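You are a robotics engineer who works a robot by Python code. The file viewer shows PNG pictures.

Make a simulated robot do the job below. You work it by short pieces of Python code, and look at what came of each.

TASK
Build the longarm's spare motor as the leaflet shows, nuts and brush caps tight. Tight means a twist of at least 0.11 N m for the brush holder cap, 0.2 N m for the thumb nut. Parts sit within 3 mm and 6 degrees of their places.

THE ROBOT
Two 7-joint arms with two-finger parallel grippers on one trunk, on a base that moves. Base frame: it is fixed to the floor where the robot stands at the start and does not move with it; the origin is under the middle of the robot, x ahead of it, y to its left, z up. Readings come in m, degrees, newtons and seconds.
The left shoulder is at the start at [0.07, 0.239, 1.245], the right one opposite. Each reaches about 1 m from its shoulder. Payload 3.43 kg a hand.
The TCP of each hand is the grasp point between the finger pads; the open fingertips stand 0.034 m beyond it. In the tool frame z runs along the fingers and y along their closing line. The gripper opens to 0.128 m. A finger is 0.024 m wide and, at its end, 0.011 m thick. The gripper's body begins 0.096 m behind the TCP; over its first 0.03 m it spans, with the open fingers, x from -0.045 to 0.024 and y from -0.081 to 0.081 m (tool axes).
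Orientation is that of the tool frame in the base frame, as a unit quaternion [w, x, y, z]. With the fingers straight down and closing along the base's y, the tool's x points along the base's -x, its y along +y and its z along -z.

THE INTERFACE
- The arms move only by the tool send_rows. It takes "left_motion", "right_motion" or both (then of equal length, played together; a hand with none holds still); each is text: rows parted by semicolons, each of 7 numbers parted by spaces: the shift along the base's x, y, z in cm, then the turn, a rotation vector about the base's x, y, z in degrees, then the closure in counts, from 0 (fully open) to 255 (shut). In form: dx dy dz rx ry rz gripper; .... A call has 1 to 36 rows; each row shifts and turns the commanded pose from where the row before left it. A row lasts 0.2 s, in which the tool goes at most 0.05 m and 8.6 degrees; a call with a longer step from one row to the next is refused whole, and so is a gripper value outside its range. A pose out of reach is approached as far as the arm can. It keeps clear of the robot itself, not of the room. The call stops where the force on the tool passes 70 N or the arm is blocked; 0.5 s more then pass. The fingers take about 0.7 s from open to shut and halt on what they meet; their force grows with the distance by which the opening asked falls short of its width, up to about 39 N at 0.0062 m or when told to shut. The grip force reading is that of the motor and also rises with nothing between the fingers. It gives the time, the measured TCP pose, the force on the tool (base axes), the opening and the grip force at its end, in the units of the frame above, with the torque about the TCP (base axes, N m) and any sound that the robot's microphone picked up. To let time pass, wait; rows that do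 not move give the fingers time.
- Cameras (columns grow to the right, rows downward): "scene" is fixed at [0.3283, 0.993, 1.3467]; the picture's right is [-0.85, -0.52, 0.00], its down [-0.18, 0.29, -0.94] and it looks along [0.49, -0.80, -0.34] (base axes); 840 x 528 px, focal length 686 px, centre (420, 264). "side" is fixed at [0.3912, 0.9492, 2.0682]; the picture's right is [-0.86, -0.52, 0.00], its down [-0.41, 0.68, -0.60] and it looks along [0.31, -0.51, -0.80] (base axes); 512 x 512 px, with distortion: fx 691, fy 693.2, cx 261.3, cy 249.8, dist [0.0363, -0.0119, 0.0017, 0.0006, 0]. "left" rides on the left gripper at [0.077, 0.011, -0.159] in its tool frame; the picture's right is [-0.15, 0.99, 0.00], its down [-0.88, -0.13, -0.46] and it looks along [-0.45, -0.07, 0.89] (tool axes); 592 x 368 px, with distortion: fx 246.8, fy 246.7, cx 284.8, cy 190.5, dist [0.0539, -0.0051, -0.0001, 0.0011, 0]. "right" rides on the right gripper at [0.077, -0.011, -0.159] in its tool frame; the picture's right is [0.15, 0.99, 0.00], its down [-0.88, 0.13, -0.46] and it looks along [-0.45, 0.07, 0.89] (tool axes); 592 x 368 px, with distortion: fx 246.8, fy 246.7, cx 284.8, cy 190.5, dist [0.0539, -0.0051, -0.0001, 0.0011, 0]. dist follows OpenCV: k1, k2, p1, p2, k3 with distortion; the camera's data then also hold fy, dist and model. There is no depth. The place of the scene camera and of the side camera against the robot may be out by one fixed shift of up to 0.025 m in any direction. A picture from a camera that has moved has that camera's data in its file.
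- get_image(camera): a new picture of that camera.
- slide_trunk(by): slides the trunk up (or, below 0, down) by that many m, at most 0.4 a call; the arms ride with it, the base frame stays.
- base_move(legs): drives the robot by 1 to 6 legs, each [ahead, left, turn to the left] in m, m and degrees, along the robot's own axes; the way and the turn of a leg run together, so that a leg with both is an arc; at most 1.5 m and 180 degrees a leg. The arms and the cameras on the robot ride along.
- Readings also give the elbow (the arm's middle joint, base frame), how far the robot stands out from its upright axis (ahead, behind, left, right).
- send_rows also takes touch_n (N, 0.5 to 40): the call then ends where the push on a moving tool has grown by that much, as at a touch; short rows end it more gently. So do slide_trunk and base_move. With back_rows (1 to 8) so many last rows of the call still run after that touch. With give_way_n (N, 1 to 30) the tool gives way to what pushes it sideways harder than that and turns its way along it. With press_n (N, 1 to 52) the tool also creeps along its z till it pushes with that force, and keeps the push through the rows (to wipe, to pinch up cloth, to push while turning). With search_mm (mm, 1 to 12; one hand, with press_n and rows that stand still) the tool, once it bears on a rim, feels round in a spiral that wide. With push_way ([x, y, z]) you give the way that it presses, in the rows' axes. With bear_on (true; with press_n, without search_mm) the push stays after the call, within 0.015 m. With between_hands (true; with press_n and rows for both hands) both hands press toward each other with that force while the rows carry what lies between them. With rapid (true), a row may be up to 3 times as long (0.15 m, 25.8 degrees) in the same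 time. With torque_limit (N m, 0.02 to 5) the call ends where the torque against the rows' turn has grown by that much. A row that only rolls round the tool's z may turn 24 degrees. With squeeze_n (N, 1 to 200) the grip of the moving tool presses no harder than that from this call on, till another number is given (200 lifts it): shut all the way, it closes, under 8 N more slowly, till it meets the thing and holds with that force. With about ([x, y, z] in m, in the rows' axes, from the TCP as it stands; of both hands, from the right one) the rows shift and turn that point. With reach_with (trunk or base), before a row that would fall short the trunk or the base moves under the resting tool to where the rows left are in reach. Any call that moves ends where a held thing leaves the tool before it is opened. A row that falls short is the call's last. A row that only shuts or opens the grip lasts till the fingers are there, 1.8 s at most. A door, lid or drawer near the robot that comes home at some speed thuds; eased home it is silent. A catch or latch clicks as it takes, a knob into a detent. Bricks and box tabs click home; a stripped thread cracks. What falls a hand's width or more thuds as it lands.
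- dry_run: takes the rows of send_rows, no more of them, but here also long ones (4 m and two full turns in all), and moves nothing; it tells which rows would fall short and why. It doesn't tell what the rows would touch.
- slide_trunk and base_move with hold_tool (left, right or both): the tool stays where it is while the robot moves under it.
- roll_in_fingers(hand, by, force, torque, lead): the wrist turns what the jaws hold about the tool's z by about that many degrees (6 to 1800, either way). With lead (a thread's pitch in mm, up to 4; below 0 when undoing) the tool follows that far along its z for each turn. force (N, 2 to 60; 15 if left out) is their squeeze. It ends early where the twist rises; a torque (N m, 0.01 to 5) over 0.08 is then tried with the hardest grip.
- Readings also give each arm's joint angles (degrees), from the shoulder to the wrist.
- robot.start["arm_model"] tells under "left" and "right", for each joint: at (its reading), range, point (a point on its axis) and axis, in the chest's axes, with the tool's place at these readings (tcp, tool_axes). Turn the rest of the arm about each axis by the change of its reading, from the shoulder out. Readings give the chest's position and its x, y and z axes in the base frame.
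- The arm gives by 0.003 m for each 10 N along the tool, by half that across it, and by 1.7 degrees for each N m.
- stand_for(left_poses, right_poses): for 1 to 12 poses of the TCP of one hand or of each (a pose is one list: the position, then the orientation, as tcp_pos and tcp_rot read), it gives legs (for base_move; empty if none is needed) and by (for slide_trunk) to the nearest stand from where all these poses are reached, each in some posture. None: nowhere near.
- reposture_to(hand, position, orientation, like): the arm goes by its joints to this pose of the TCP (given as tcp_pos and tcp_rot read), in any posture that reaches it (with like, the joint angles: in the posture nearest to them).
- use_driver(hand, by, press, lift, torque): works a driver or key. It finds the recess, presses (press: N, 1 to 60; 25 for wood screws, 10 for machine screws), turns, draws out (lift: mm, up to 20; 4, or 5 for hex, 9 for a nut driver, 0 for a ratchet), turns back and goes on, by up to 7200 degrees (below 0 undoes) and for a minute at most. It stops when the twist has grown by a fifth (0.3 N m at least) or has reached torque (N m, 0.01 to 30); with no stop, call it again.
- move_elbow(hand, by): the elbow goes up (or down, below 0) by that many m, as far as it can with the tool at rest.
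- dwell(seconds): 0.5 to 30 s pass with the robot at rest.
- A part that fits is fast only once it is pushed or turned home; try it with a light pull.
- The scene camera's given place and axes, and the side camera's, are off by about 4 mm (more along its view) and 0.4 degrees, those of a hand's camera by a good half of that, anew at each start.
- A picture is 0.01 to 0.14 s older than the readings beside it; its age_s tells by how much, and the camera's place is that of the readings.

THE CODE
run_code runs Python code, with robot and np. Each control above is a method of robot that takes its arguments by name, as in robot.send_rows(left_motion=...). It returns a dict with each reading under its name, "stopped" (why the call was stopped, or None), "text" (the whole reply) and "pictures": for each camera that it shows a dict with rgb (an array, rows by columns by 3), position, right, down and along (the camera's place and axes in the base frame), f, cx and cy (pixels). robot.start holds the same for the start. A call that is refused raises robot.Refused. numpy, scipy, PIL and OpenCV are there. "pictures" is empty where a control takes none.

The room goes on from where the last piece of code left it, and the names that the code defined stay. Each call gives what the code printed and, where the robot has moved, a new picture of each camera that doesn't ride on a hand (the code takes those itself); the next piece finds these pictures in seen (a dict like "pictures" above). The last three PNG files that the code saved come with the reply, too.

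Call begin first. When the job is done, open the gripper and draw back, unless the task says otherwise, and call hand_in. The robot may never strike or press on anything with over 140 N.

Request:
begin()

```text
The code runs in /workdir/runs/start0.
time: 0.0
left_tcp_pos: [0.4431, 0.5619, 1.2756]
left_tcp_rot: [-0.001, 0.001, 1.0, 0.0]
left_force: [0.1, 0.3, 0.1]
left_torque: [-0.01, 0.0, 0.01]
left_finger_gap: 0.1277
left_grasp_force: 0.1
left_joint angles: [114.0, -4.9, 74.8, 97.6, 63.5, 102.5, 81.1]
left_elbow: [0.4599, 0.2335, 1.4282]
right_tcp_pos: [0.3605, 0.0218, 1.2947]
right_tcp_rot: [0.0, 0.0, 1.0, 0.0]
right_force: [-0.6, 0.9, -0.7]
right_torque: [0.04, -0.01, -0.02]
right_finger_gap: 0.1279
right_grasp_force: 0.0
right_joint angles: [116.2, 11.2, -67.9, 113.2, -55.1, 102.3, -69.0]
right_elbow: [0.4475, -0.2922, 1.4431]
trunk travel left (down, up): [-0.725, 0.215]
robot x, y, heading: [0.0002, 0.0028, 0.0]
stands out: [0.54, 0.299, 0.642, 0.367]
chest position: [0.0059, 0.0008, 1.2447]
chest axes: [[1.0, 0.0, -0.004], [0.0, 1.0, -0.0009], [0.004, 0.0009, 1.0]]
at 0 s; pictures: scene, side
```

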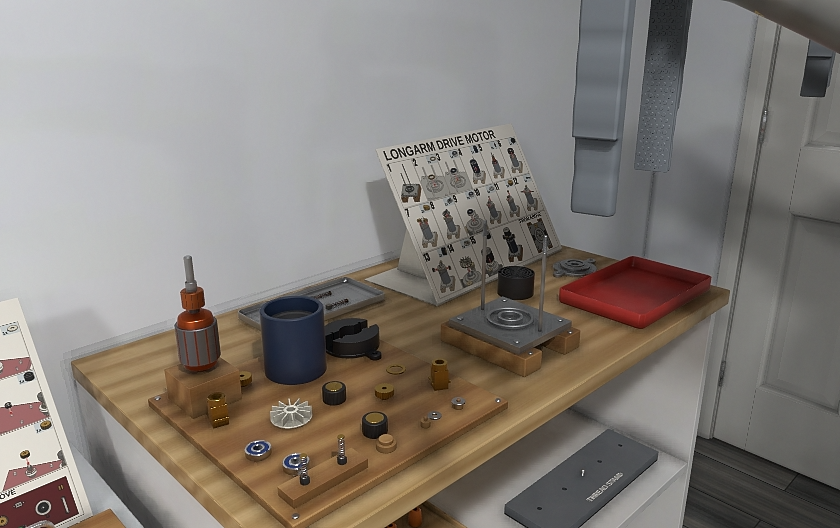

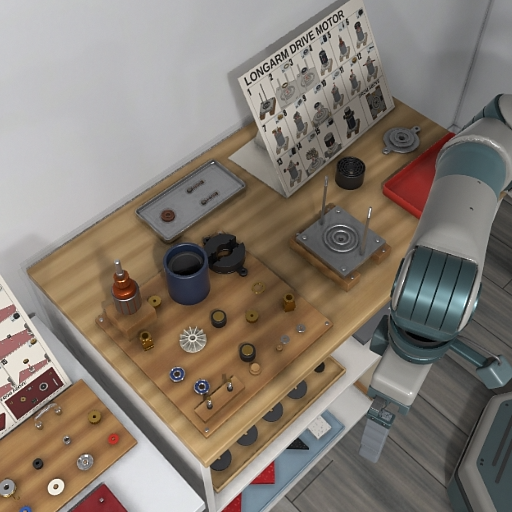

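```python
from PIL import Image
import cv2
print(robot.start.keys())
for k,v in robot.start.items():
    if k not in('pictures','text'): print(k,v)
def save(p,name,scale=1,crop=None):
    a=p['rgb'] if isinstance(p,dict) else p
    im=Image.fromarray(a)
    if crop: im=im.crop(crop)
    if scale!=1: im=im.resize((int(im.width*scale),int(im.height*scale)),Image.LANCZOS)
    im.save(name)
l=robot.get_image(camera='left'); r=robot.get_image(camera='right')
print(l.keys()); 
for k,v in l['pictures']['left'].items():
    if k!='rgb': print(k,v)
save(l['pictures']['left'],'l.png',2); save(r['pictures']['right'],'r.png',2)
save(robot.start['pictures']['scene'],'s.png',4,(360,110,580,320))
```

```text
dict_keys(['stopped', 'text', 'time', 'left_tcp_pos', 'left_tcp_rot', 'left_force', 'left_torque', 'left_finger_gap', 'left_grasp_force', 'left_joint angles', 'left_elbow', 'right_tcp_pos', 'right_tcp_rot', 'right_force', 'right_torque', 'right_finger_gap', 'right_grasp_force', 'right_joint angles', 'right_elbow', 'trunk travel left (down, up)', 'robot x, y, heading', 'stands out', 'chest position', 'chest axes', 'pictures', 'arm_model'])
stopped None
time 0.0
left_tcp_pos [0.4431, 0.5619, 1.2756]
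left_tcp_rot [-0.001, 0.001, 1.0, 0.0]
left_force [0.1, 0.3, 0.1]
left_torque [-0.01, 0.0, 0.01]
left_finger_gap 0.1277
left_grasp_force 0.1
left_joint angles [114.0, -4.9, 74.8, 97.6, 63.5, 102.5, 81.1]
left_elbow [0.4599, 0.2335, 1.4282]
right_tcp_pos [0.3605, 0.0218, 1.2947]
right_tcp_rot [0.0, 0.0, 1.0, 0.0]
right_force [-0.6, 0.9, -0.7]
right_torque [0.04, -0.01, -0.02]
right_finger_gap 0.1279
right_grasp_force 0.0
right_joint angles [116.2, 11.2, -67.9, 113.2, -55.1, 102.3, -69.0]
right_elbow [0.4475, -0.2922, 1.4431]
trunk travel left (down, up) [-0.725, 0.215]
robot x, y, heading [0.0002, 0.0028, 0.0]
stands out [0.54, 0.299, 0.642, 0.367]
chest position [0.0059, 0.0008, 1.2447]
chest axes [[1.0, 0.0, -0.004], [0.0, 1.0, -0.0009], [0.004, 0.0009, 1.0]]
arm_model {'left': {'at': [114.05, -4.94, 74.84, 97.63, 63.49, 102.47, 81.05], 'range': [[-66.0, 170.0], [-23.0, 147.0], [-147.0, 147.0], [2.0, 144.0], [-164.0, 164.0], [-115.0, 115.0], [-172.0, 172.0]], 'point': [[0.065, 0.1622, 0.0008], [0.065, 0.2383, 0.0008], [0.1818, 0.2272, 0.0535], [0.4531, 0.2327, 0.1852], [0.4659, 0.3379, 0.223], [0.4311, 0.5586, 0.2726], [0.4315, 0.5587, 0.2176]], 'axis': [[0.0, -1.0, -0.0009], [-0.4112, -0.0008, 0.9116], [-0.9082, 0.0865, -0.4096], [-0.4174, -0.2613, 0.8703], [0.1521, -0.9643, -0.2166], [-0.988, -0.1542, -0.0072], [-0.0071, -0.0018, 1.0]], 'slides': [False, False, False, False, False, False, False], 'tcp': [0.4328, 0.559, 0.0366], 'tool_axes': [[-1.0, 0.0013, -0.0071], [0.0013, 1.0, 0.0018], [0.0071, 0.0018, -1.0]]}, 'right': {'at': [116.17, 11.22, -67.94, 113.21, -55.07, 102.27, -69.04], 'range': [[-66.0, 170.0], [-23.0, 147.0], [-147.0, 147.0], [2.0, 144.0], [-164.0, 164.0], [-115.0, 115.0], [-172.0, 172.0]], 'point': [[0.065, -0.1644, 0.0005], [0.065, -0.2406, 0.0004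], [0.178, -0.2656, 0.0564], [0.4413, -0.2944, 0.2008], [0.4297, -0.1903, 0.242], [0.3493, 0.0184, 0.2905], [0.3497, 0.0185, 0.2355]], 'axis': [[0.0, -1.0, -0.0009], [0.4445, 0.0008, -0.8958], [0.8786, -0.195, 0.4359], [-0.4775, -0.3691, 0.7974], [-0.3513, 0.912, 0.2118], [-0.9337, -0.3581, -0.0067], [0.0066, 0.0017, -1.0]], 'slides': [False, False, False, False, False, False, False], 'tcp': [0.3509, 0.0188, 0.0545], 'tool_axes': [[-1.0, -0.0004, -0.0066], [-0.0004, 1.0, 0.0017], [0.0066, 0.0017, -1.0]]}}
dict_keys(['stopped', 'text', 'taken', 'pictures'])
position [0.3666 0.5727 1.4357]
right [ 1.484e-01  9.889e-01 -6.000e-04]
down [ 0.8805 -0.1319  0.4554]
along [ 0.4503 -0.068  -0.8902]
f 246.8
cx 284.8
cy 190.5
fy 246.7
dist [ 0.0539 -0.0051 -0.0001  0.0011  0.    ]
model radial
age_s 0.052
at 0 s; pictures: l.png, r.png, s.png
```

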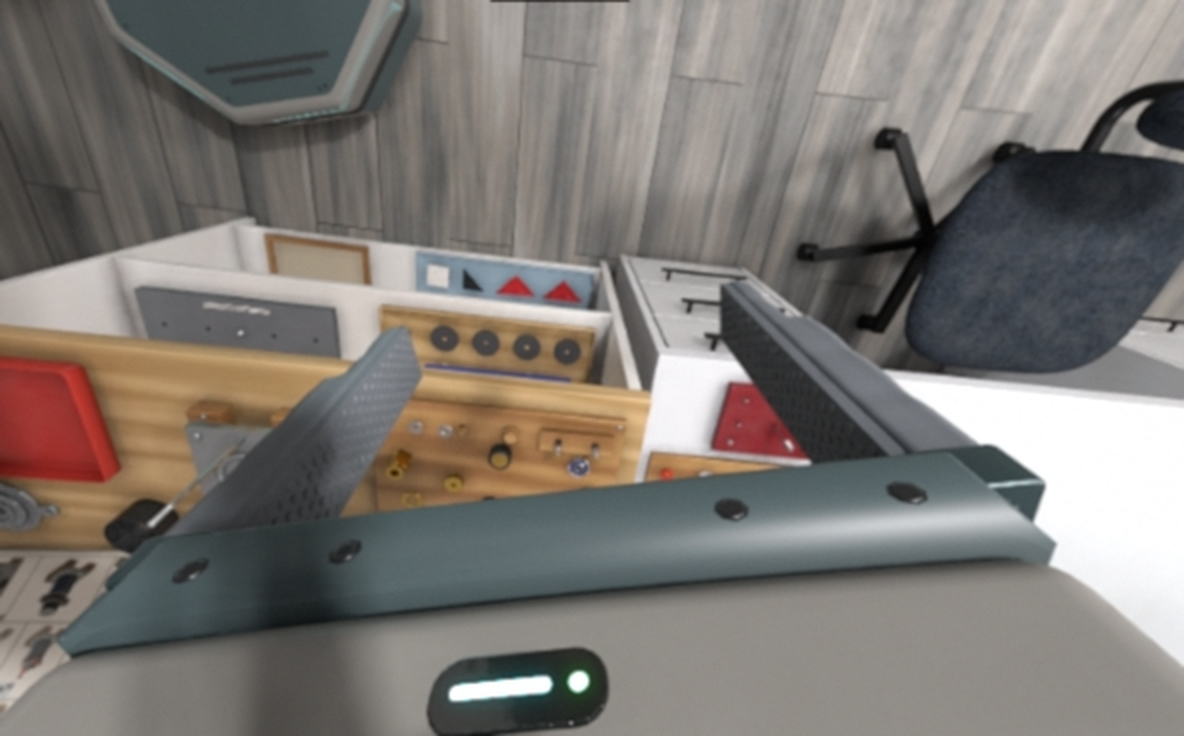

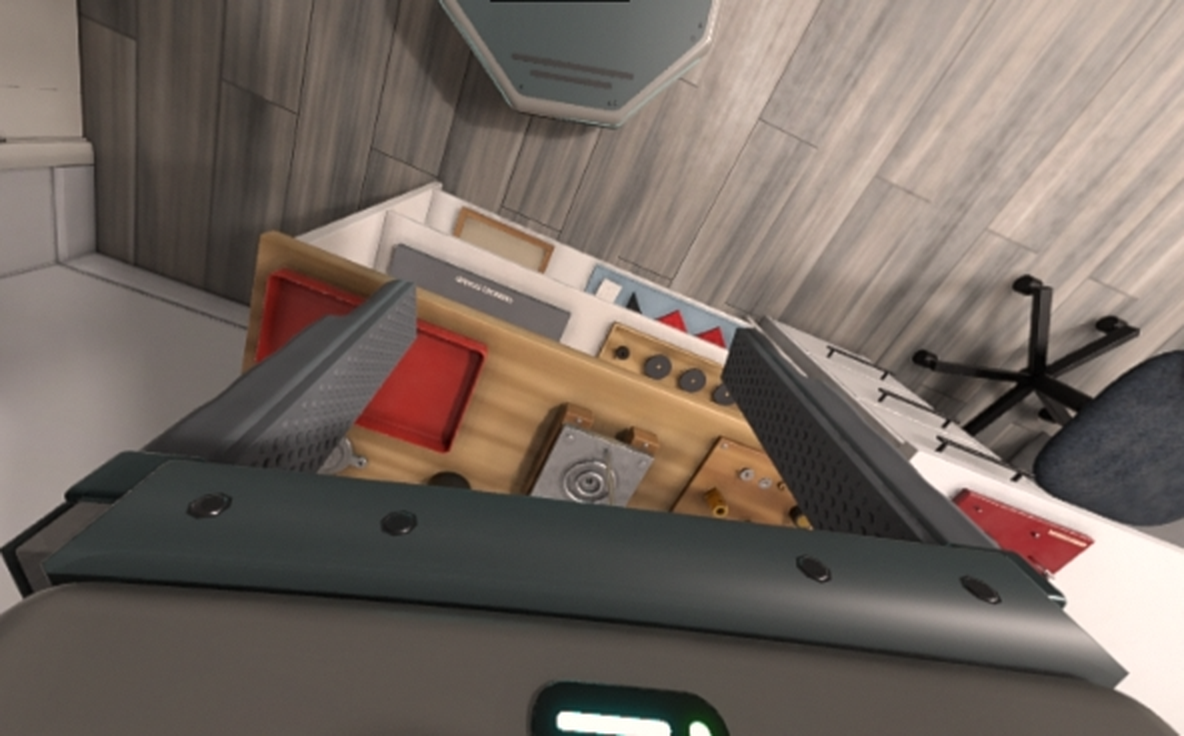

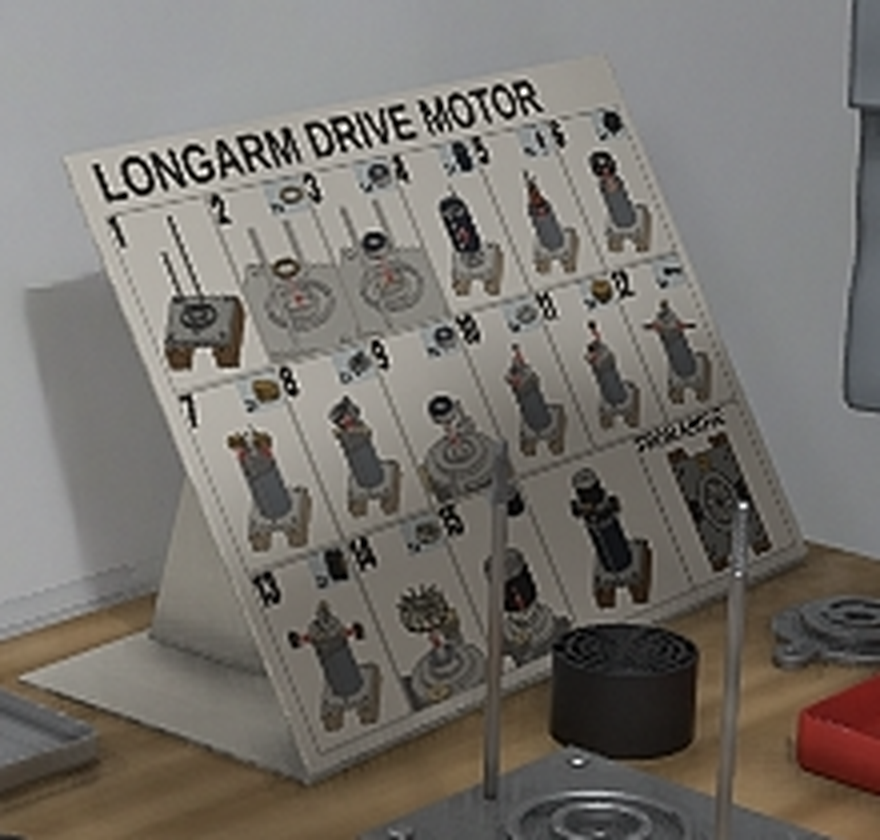

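```python
from scipy.spatial.transform import Rotation as Rot
np.set_printoptions(precision=4,suppress=True,linewidth=160)
def Kof(p):
    return np.array([[p['f'],0,p['cx']],[0,p.get('fy',p['f']),p['cy']],[0,0,1.]])
def Dof(p):
    return np.array(p.get('dist',np.zeros(5)),float)
def Rof(p):
    return np.array([p['right'],p['down'],p['along']],float).T
def ray(p,u,v):
    n=cv2.undistortPoints(np.array([[[u,v]]],float),Kof(p),Dof(p))[0,0]
    d=Rof(p)@np.array([n[0],n[1],1.]); return np.array(p['position'],float),d/np.linalg.norm(d)
def onz(p,u,v,z):
    o,d=ray(p,u,v); return o+d*(z-o[2])/d[2]
def proj(p,X):
    X=np.atleast_2d(np.array(X,float)); c=(X-np.array(p['position']))@Rof(p)
    uv,_=cv2.projectPoints(c.reshape(-1,1,3),np.zeros(3),np.zeros(3),Kof(p),Dof(p)); return uv.reshape(-1,2)
def tri(obs):
    A=np.zeros((3,3));b=np.zeros(3);rs=[]
    for p,u,v in obs:
        o,d=ray(p,u,v);M=np.eye(3)-np.outer(d,d);A+=M;b+=M@o;rs.append((o,M))
    X=np.linalg.solve(A,b); return X,[round(float(np.linalg.norm(M@(X-o))),4) for o,M in rs]
S0=robot.start['pictures']['scene']; D0=robot.start['pictures']['side']
for n,a,b in [('table FR corner far left',(71,361),(27,268)),('rotor top',(188,257),(117,262)),('rod1',(486,222),(326,177)),('rod2',(545,236),(370,208)),('leaf TL',(376,149),(238,77)),('leaf BL',(437,305),(288,196)),('leaf TR',(512,124),(362,-3)),('leaf BR',(561,249),(396,104)),('board corner',(508,402),(333,322)),('base plate centre',(510,317),(341,238)),('fan',(291,410),(193,338))]:
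    print(n,*tri([(S0,*a),(D0,*b)]))
save(S0,'a.png',3,(130,240,530,528)); save(D0,'b.png',3,(80,100,460,450))
```

```text
table FR corner far left [1.2763 0.4665 0.846 ] [0.0001, 0.0001]
rotor top [0.988  0.4598 1.066 ] [0.0012, 0.0012]
rod1 [0.7727 0.0656 1.0446] [0.0011, 0.0011]
rod2 [0.6616 0.0978 1.0489] [0.0004, 0.0004]
leaf TL [ 1.0405 -0.0273  1.118 ] [0.0003, 0.0003]
leaf BL [0.8934 0.0009 0.8536] [0.0009, 0.0009]
leaf TR [ 0.9445 -0.4172  1.1211] [0.0023, 0.0023]
leaf BR [ 0.8129 -0.421   0.8525] [0.0025, 0.0025]
board corner [0.6418 0.2531 0.8628] [0.0012, 0.0012]
base plate centre [0.7158 0.0841 0.9037] [0.0002, 0.0002]
fan [0.8572 0.4368 0.8786] [0.001, 0.001]
at 0 s; pictures: a.png, b.png
```

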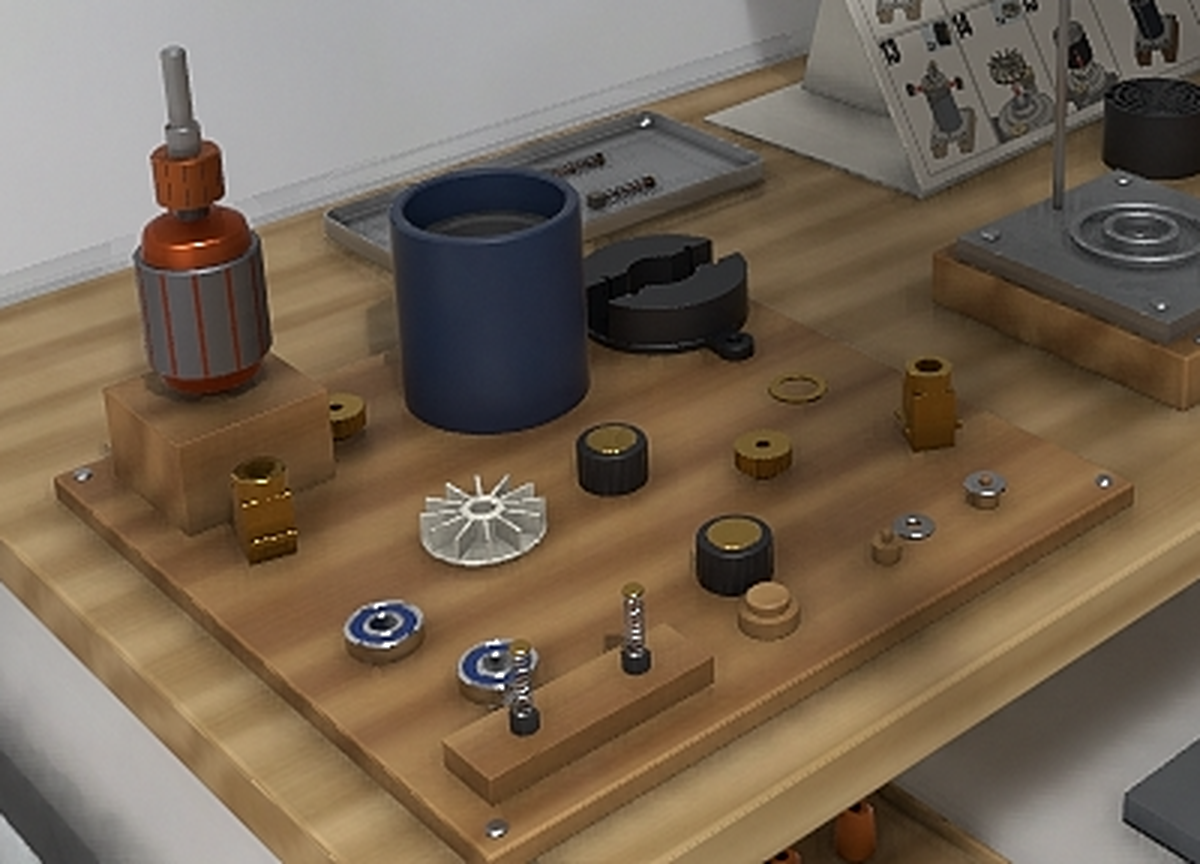

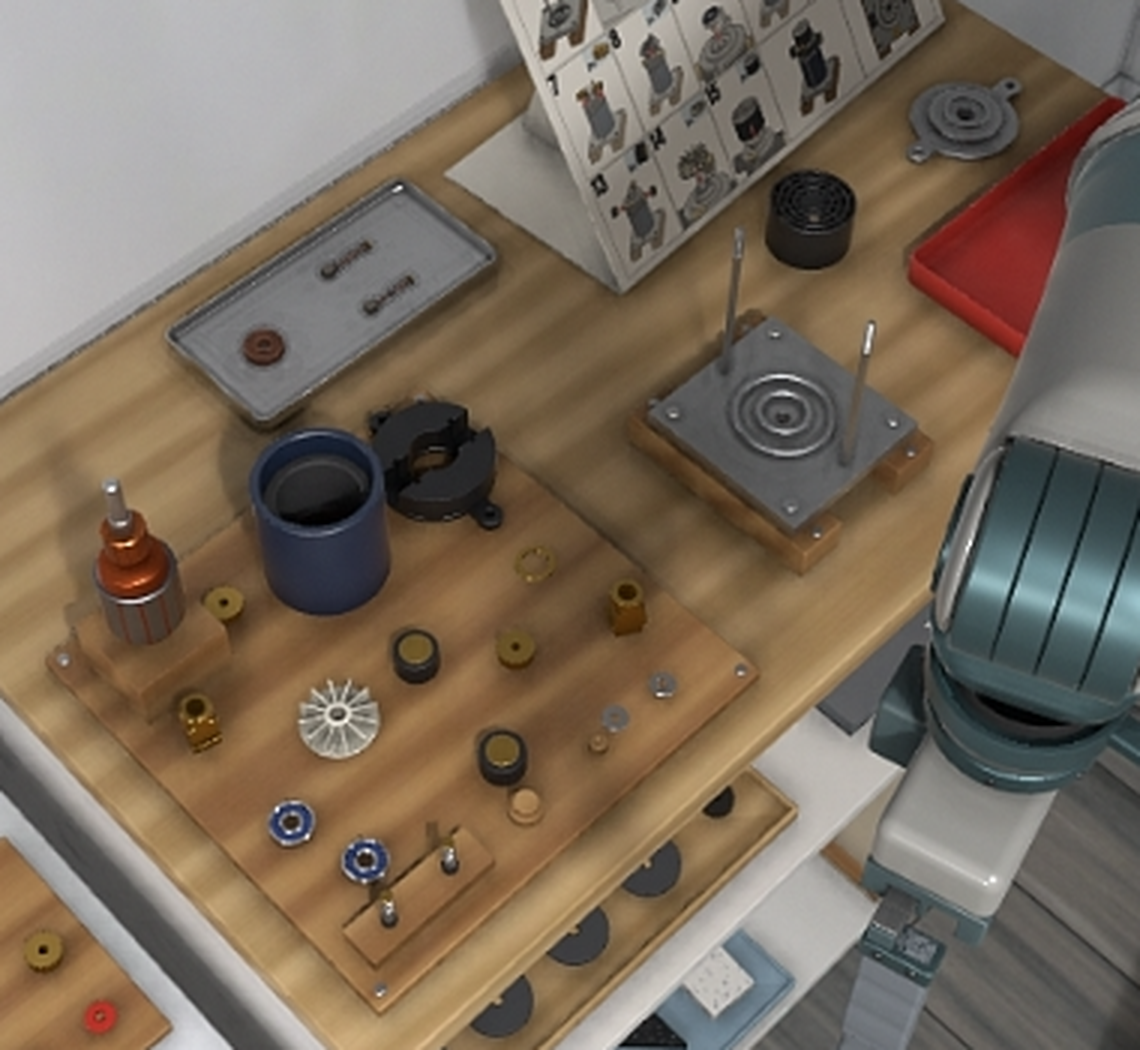

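```python
ST=dict(robot.start)
GR={'left':0,'right':0}
def upd(r):
    for k,v in r.items():
        if k!='pictures': ST[k]=v
    return r
def q2R(q): return Rot.from_quat([q[1],q[2],q[3],q[0]]).as_matrix()
def R2q(R):
    x=Rot.from_matrix(R).as_quat(); return [float(x[3]),float(x[0]),float(x[1]),float(x[2])]
def P(h): return np.array(ST[h+'_tcp_pos'],float)
def RR(h): return q2R(ST[h+'_tcp_rot'])
def rv(v): return Rot.from_rotvec(np.radians(v)).as_matrix()
def Rz(a): return rv([0,0,a])
RD=np.array([[-1,0,0],[0,1,0],[0,0,-1.]])
def down(yaw,tilt=0):  # tilt>0: fingers point forward
    return Rz(yaw)@rv([0,-tilt,0])@RD
def cnt(gap): return int(round(np.clip(255*(1-gap/0.128),0,255)))
def mkrows(dp,dr,g,step=0.04,rstep=7.5,nmin=1):
    n=max(nmin,int(np.ceil(np.linalg.norm(dp)/step-1e-9)),int(np.ceil(np.linalg.norm(dr)/rstep-1e-9)))
    return [list(np.array(dp)*100/n)+list(np.array(dr)/n)+[g] for i in range(n)]
def txt(rows): return ';'.join(' '.join('%.4f'%x for x in r[:6])+' %d'%r[6] for r in rows)
def stat(h):
    R=RR(h)
    print(h,'t',ST['time'],'pos',P(h),'z',R[:,2].round(3),'y',R[:,1].round(3),'F',ST[h+'_force'],'T',ST[h+'_torque'],'gap',ST[h+'_finger_gap'],'gf',ST[h+'_grasp_force'],'stop',ST['stopped'])
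def send(h,rows,**kw):
    r=None
    for i in range(0,len(rows),36):
        r=upd(robot.send_rows(**{h+'_motion':txt(rows[i:i+36])},**kw))
        GR[h]=rows[min(i+35,len(rows)-1)][6]
        if r['stopped']: print('STOPPED',r['stopped']); break
    return r
def delta(h,pos=None,R=None):
    dp=np.zeros(3) if pos is None else np.array(pos,float)-P(h)
    dr=np.zeros(3) if R is None else np.degrees(Rot.from_matrix(R@RR(h).T).as_rotvec())
    return dp,dr
def go(h,pos=None,R=None,g=None,step=0.04,rstep=7.5,v=True,**kw):
    dp,dr=delta(h,pos,R)
    r=send(h,mkrows(dp,dr,GR[h] if g is None else g,step,rstep),**kw)
    if v: stat(h)
    return r
def dry(h,pos=None,R=None):
    dp,dr=delta(h,pos,R)
    r=robot.dry_run(**{h+'_motion':txt(mkrows(dp,dr,GR[h],0.045,8)[:36])}); print(r['text']); return r
def img(c): return robot.get_image(camera=c)['pictures'][c]
for n,u,v in [('front right',729,291),('front mid',560,405),('front left',370,525)]:
    print(n,onz(S0,u,v,0.85))
LN=np.cross(np.array([0.8129,-0.421,0.8525])-[0.8934,0.0009,0.8536],np.array([1.0405,-0.0273,1.118])-[0.8934,0.0009,0.8536]); LN/=np.linalg.norm(LN); print(LN)
dry('right',[0.70,-0.17,1.20],down(-12,45))
print(robot.stand_for(left_poses=[[0.988,0.46,1.05]+R2q(down(-12)),[0.716,0.084,0.9]+R2q(down(-12)),[0.716,0.084,1.25]+R2q(down(-12))])['text'])
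```

```text
front right [ 0.454  -0.3542  0.85  ]
front mid [0.5857 0.2034 0.85  ]
front left [0.6714 0.5275 0.85  ]
[-0.8549  0.1618  0.4929]
every row is in reach
legs: [[0.225, 0.075, 0.0], [0.0, 0.0, -30.0]]
by: 0.0
at 0 s; pictures: scene, side
```

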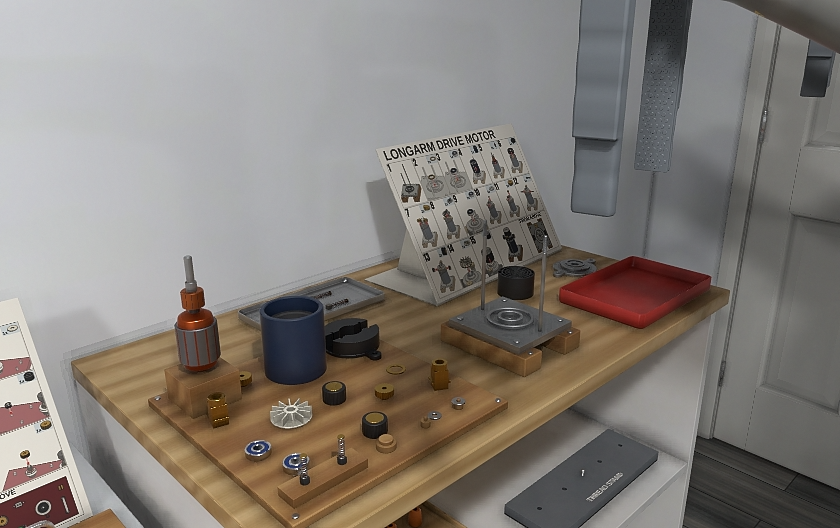

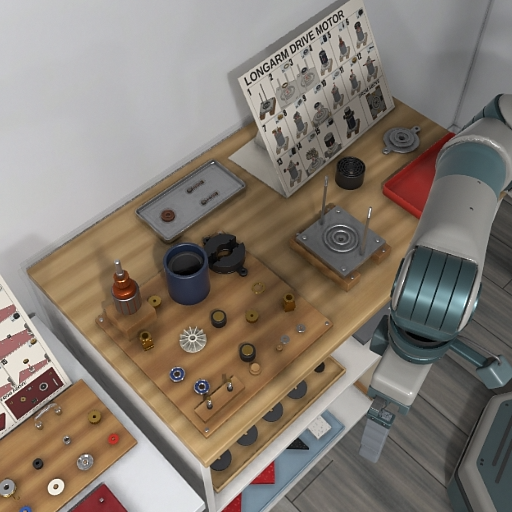

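```python
LC=np.array([0.92,-0.215,0.987])
CAM={'left':np.array([0.077,0.011,-0.159]),'right':np.array([0.077,-0.011,-0.159])}
R=down(-11,55)
go('right',[0.55,-0.12,1.28],R)
campos=LC+LN*0.30+np.array([0,0,-0.02])
tp=campos-R@CAM['right']; print(tp); dry('right',tp,R)
go('right',tp,R)
p=img('right'); save(Image.fromarray(p['rgb']).rotate(180).__array__(),'r.png',2.5)
```

```text
right t 3.0 pos [ 0.5505 -0.1229  1.281 ] z [ 0.803 -0.156 -0.575] y [0.191 0.982 0.   ] F [0.6, 0.6, -1.2] T [-0.01, 0.02, -0.01] gap 0.1279 gf 0.1 stop None
[ 0.8368 -0.1889  1.0867]
every row is in reach
right t 5.3 pos [ 0.8368 -0.1874  1.0865] z [ 0.803 -0.156 -0.575] y [0.191 0.982 0.   ] F [-0.6, -0.4, 0.3] T [0.01, 0.04, 0.0] gap 0.1279 gf 0.0 stop None
Traceback (most recent call last):
  File "code4", line 9, in <module>
    p=img('right'); save(Image.fromarray(p['rgb']).rotate(180).__array__(),'r.png',2.5)
                         ^^^^^^^^^^^^^^^^^^^^^^^^^^^^^^^^^^^^^^^^^^^^^^^
AttributeError: 'Image' object has no attribute '__array__'
at 5 s; pictures: scene, side
```

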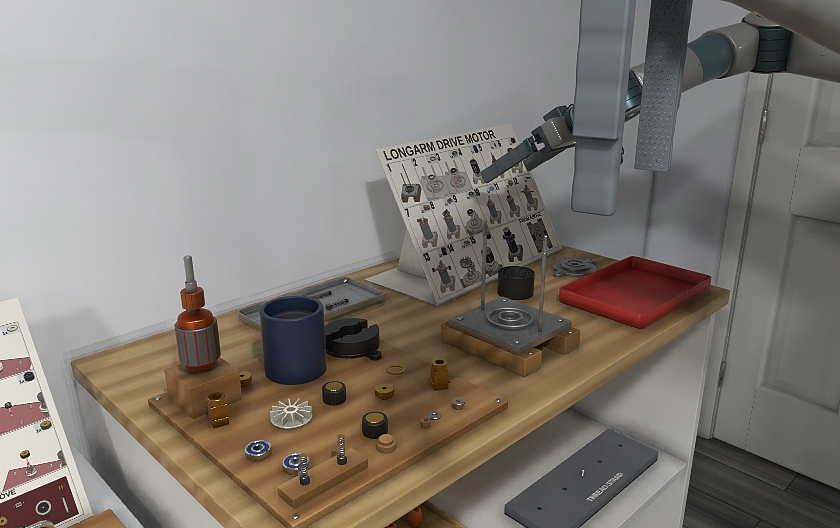

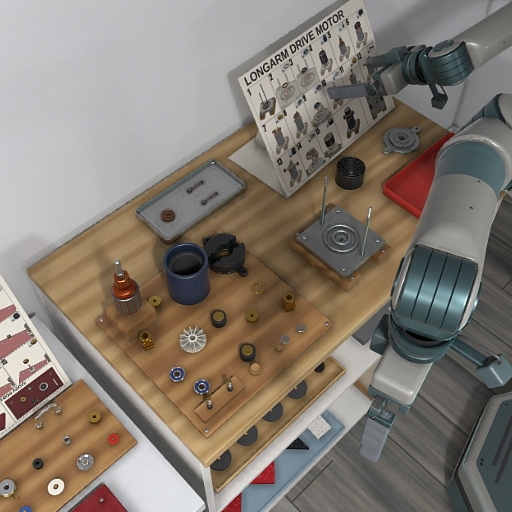

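```python
def rect(p,origin,ex,ey,w,h,res):
    # plane picture: origin = top-left, ex to right, ey downward
    nx,ny=int(w/res),int(h/res)
    gx,gy=np.meshgrid((np.arange(nx)+.5)*res,(np.arange(ny)+.5)*res)
    X=np.array(origin)+gx[...,None]*np.array(ex)+gy[...,None]*np.array(ey)
    c=(X-np.array(p['position']))@Rof(p)
    x=c[...,0]/c[...,2];y=c[...,1]/c[...,2];k=Dof(p);r2=x*x+y*y
    f=1+k[0]*r2+k[1]*r2*r2+k[4]*r2**3
    xd=x*f+2*k[2]*x*y+k[3]*(r2+2*x*x); yd=y*f+k[2]*(r2+2*y*y)+2*k[3]*x*y
    K=Kof(p);u=K[0,0]*xd+K[0,2];v=K[1,1]*yd+K[1,2]
    bad=(c[...,2]<0.01)|(r2>4);u[bad]=-100
    return cv2.remap(p['rgb'],u.astype(np.float32),v.astype(np.float32),cv2.INTER_CUBIC)
LEX=np.array([-0.19,-0.9818,0]); LEX-=LN*(LEX@LN); LEX/=np.linalg.norm(LEX); LEY=np.cross(-LN,LEX); print(LEY)
p=img('right'); save(p['rgb'][::-1,::-1].copy(),'r.png',2.5)
save(rect(p,LC-LEX*0.24-LEY*0.17,LEX,LEY,0.48,0.34,0.0003),'rr.png')
```

```text
[-0.4839  0.0936 -0.8701]
at 5 s; pictures: r.png, rr.png
```

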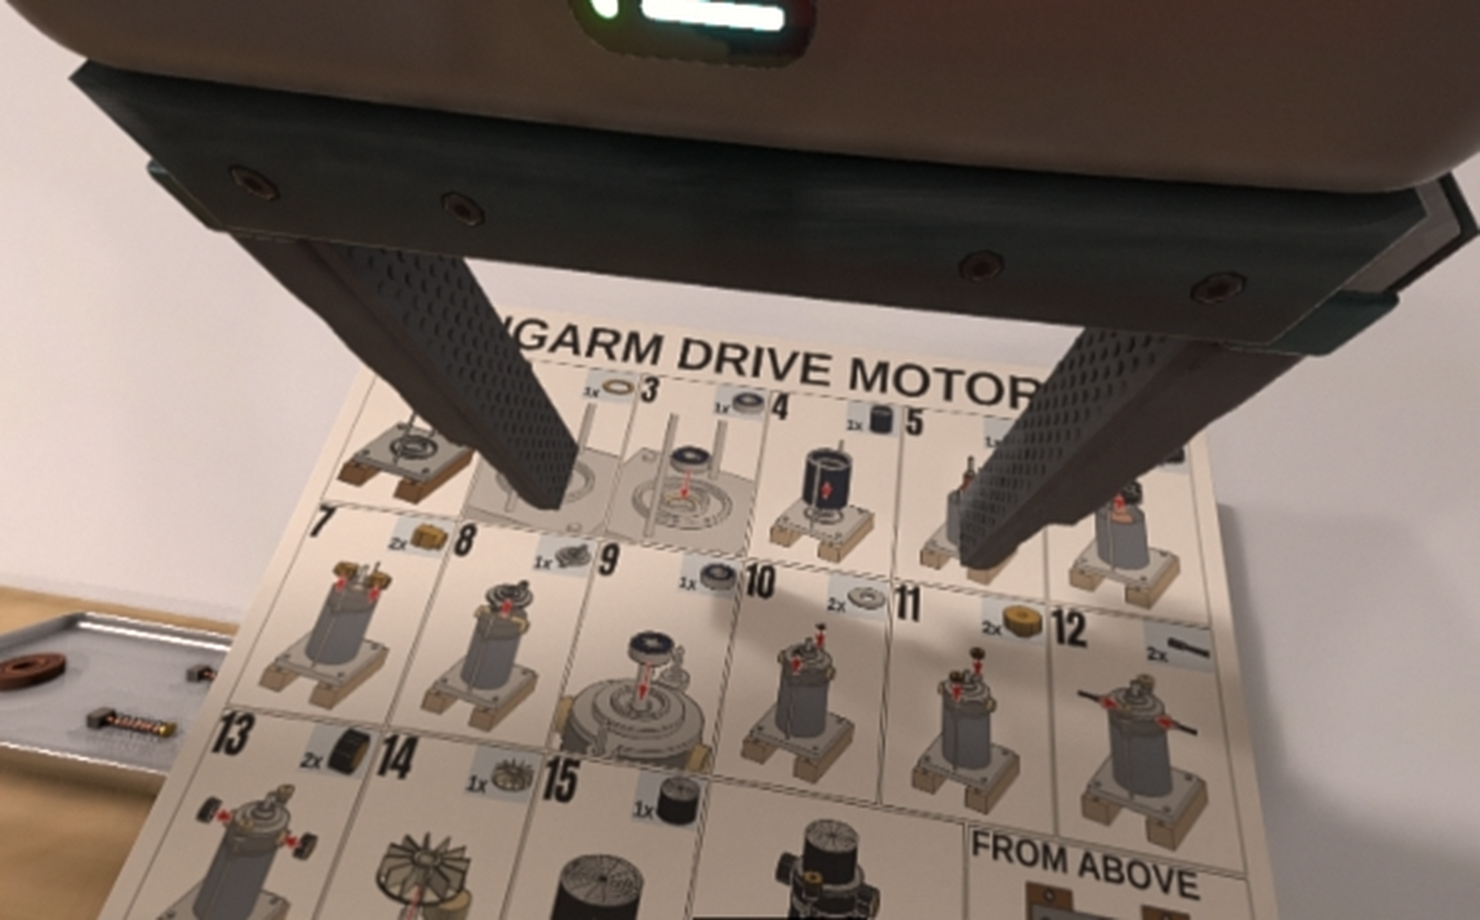

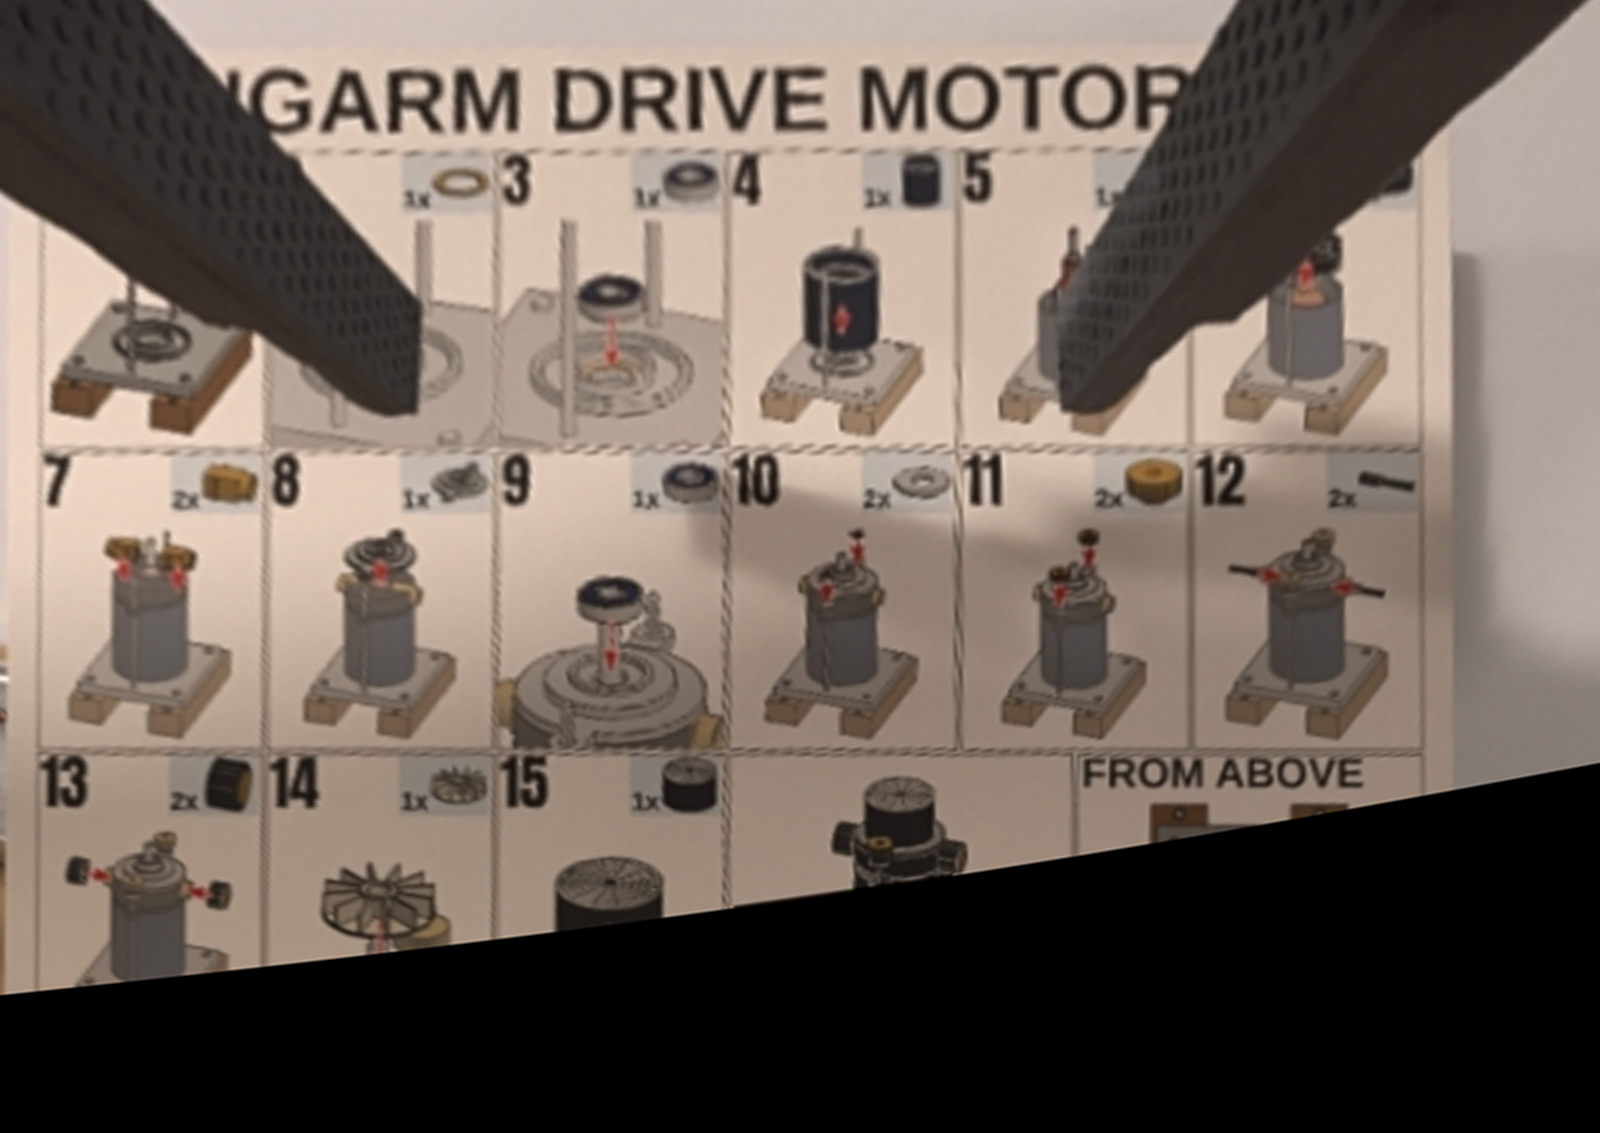

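```python
def leafpt(px,py): return LC-LEX*0.24-LEY*0.17+LEX*px*0.0003+LEY*py*0.0003
def leafview(px,py,tilt,d,name,w=0.25,hh=0.10):
    R=down(-11,tilt); T=leafpt(px,py)
    vd=R@np.array([-0.05,0,1]); vd/=np.linalg.norm(vd)
    campos=T-vd*d; tp=campos-R@CAM['right']
    tip=tp+R[:,2]*0.034; clr=(tip-LC)@LN
    print('tcp',tp,'cam',campos,'clear',clr)
    assert clr>0.03 and campos[2]>0.98
    go('right',tp,R)
    p=img('right'); return rect(p,T-LEX*w/2-LEY*hh/2,LEX,LEY,w,hh,0.00017)
a=leafview(400,300,80,0.19,'a'); b=leafview(1070,300,80,0.19,'b')
c=leafview(1070,600,75,0.20,'c'); d=leafview(400,600,75,0.20,'d')
save(np.vstack([a,b]),'a.png'); save(np.vstack([d,c]),'b.png')
```

```text
tcp [ 0.965  -0.0903  1.1286] cam [ 0.7961 -0.0686  1.0804] clear 0.01947263406908363
Traceback (most recent call last):
  File "code6", line 12, in <module>
    a=leafview(400,300,80,0.19,'a'); b=leafview(1070,300,80,0.19,'b')
  File "code6", line 9, in leafview
    assert clr>0.03 and campos[2]>0.98
           ^^^^^^^^^^^^^^^^^^^^^^^^^^^
AssertionError
at 5 s; pictures: none, as the robot has not moved
```

```python
a=leafview(400,300,80,0.205,'a'); b=leafview(1070,300,80,0.205,'b')
c=leafview(1070,600,75,0.215,'c'); d=leafview(400,600,75,0.215,'d')
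save(np.vstack([a,b]),'a.png'); save(np.vstack([d,c]),'b.png')
```

```text
tcp [ 0.9504 -0.0874  1.1305] cam [ 0.7815 -0.0658  1.0823] clear 0.033341342658928866
right t 6.7 pos [ 0.9482 -0.0874  1.1313] z [ 0.967 -0.19  -0.172] y [ 0.192  0.981 -0.003] F [0.0, -0.2, -0.5] T [0.01, 0.03, -0.01] gap 0.1279 gf 0.0 stop None
tcp [ 0.9128 -0.2849  1.1302] cam [ 0.7439 -0.2633  1.0819] clear 0.033341342658928776
right t 9.1 pos [ 0.917  -0.2633  1.13  ] z [ 0.964 -0.19  -0.184] y [0.194 0.981 0.003] F [0.4, 0.0, -0.5] T [-0.01, 0.01, -0.02] gap 0.1279 gf 0.1 stop None
tcp [ 0.8661 -0.2758  1.0566] cam [ 0.6937 -0.2535  1.0234] clear 0.0376152433137683
right t 9.9 pos [ 0.9025 -0.2641  1.1109] z [ 0.958 -0.195 -0.208] y [ 0.199  0.98  -0.003] F [-0.4, 0.2, 0.2] T [0.0, 0.0, -0.03] gap 0.1279 gf 0.0 stop None
tcp [ 0.9037 -0.0784  1.0569] cam [ 0.7313 -0.0561  1.0237] clear 0.03761524331376838
right t 12.1 pos [ 0.9034 -0.0786  1.0577] z [ 0.947 -0.186 -0.262] y [0.193 0.981 0.003] F [-0.6, 0.5, 0.1] T [0.01, -0.01, -0.01] gap 0.1279 gf 0.1 stop None
at 12 s; pictures: scene, side, a.png, b.png
```

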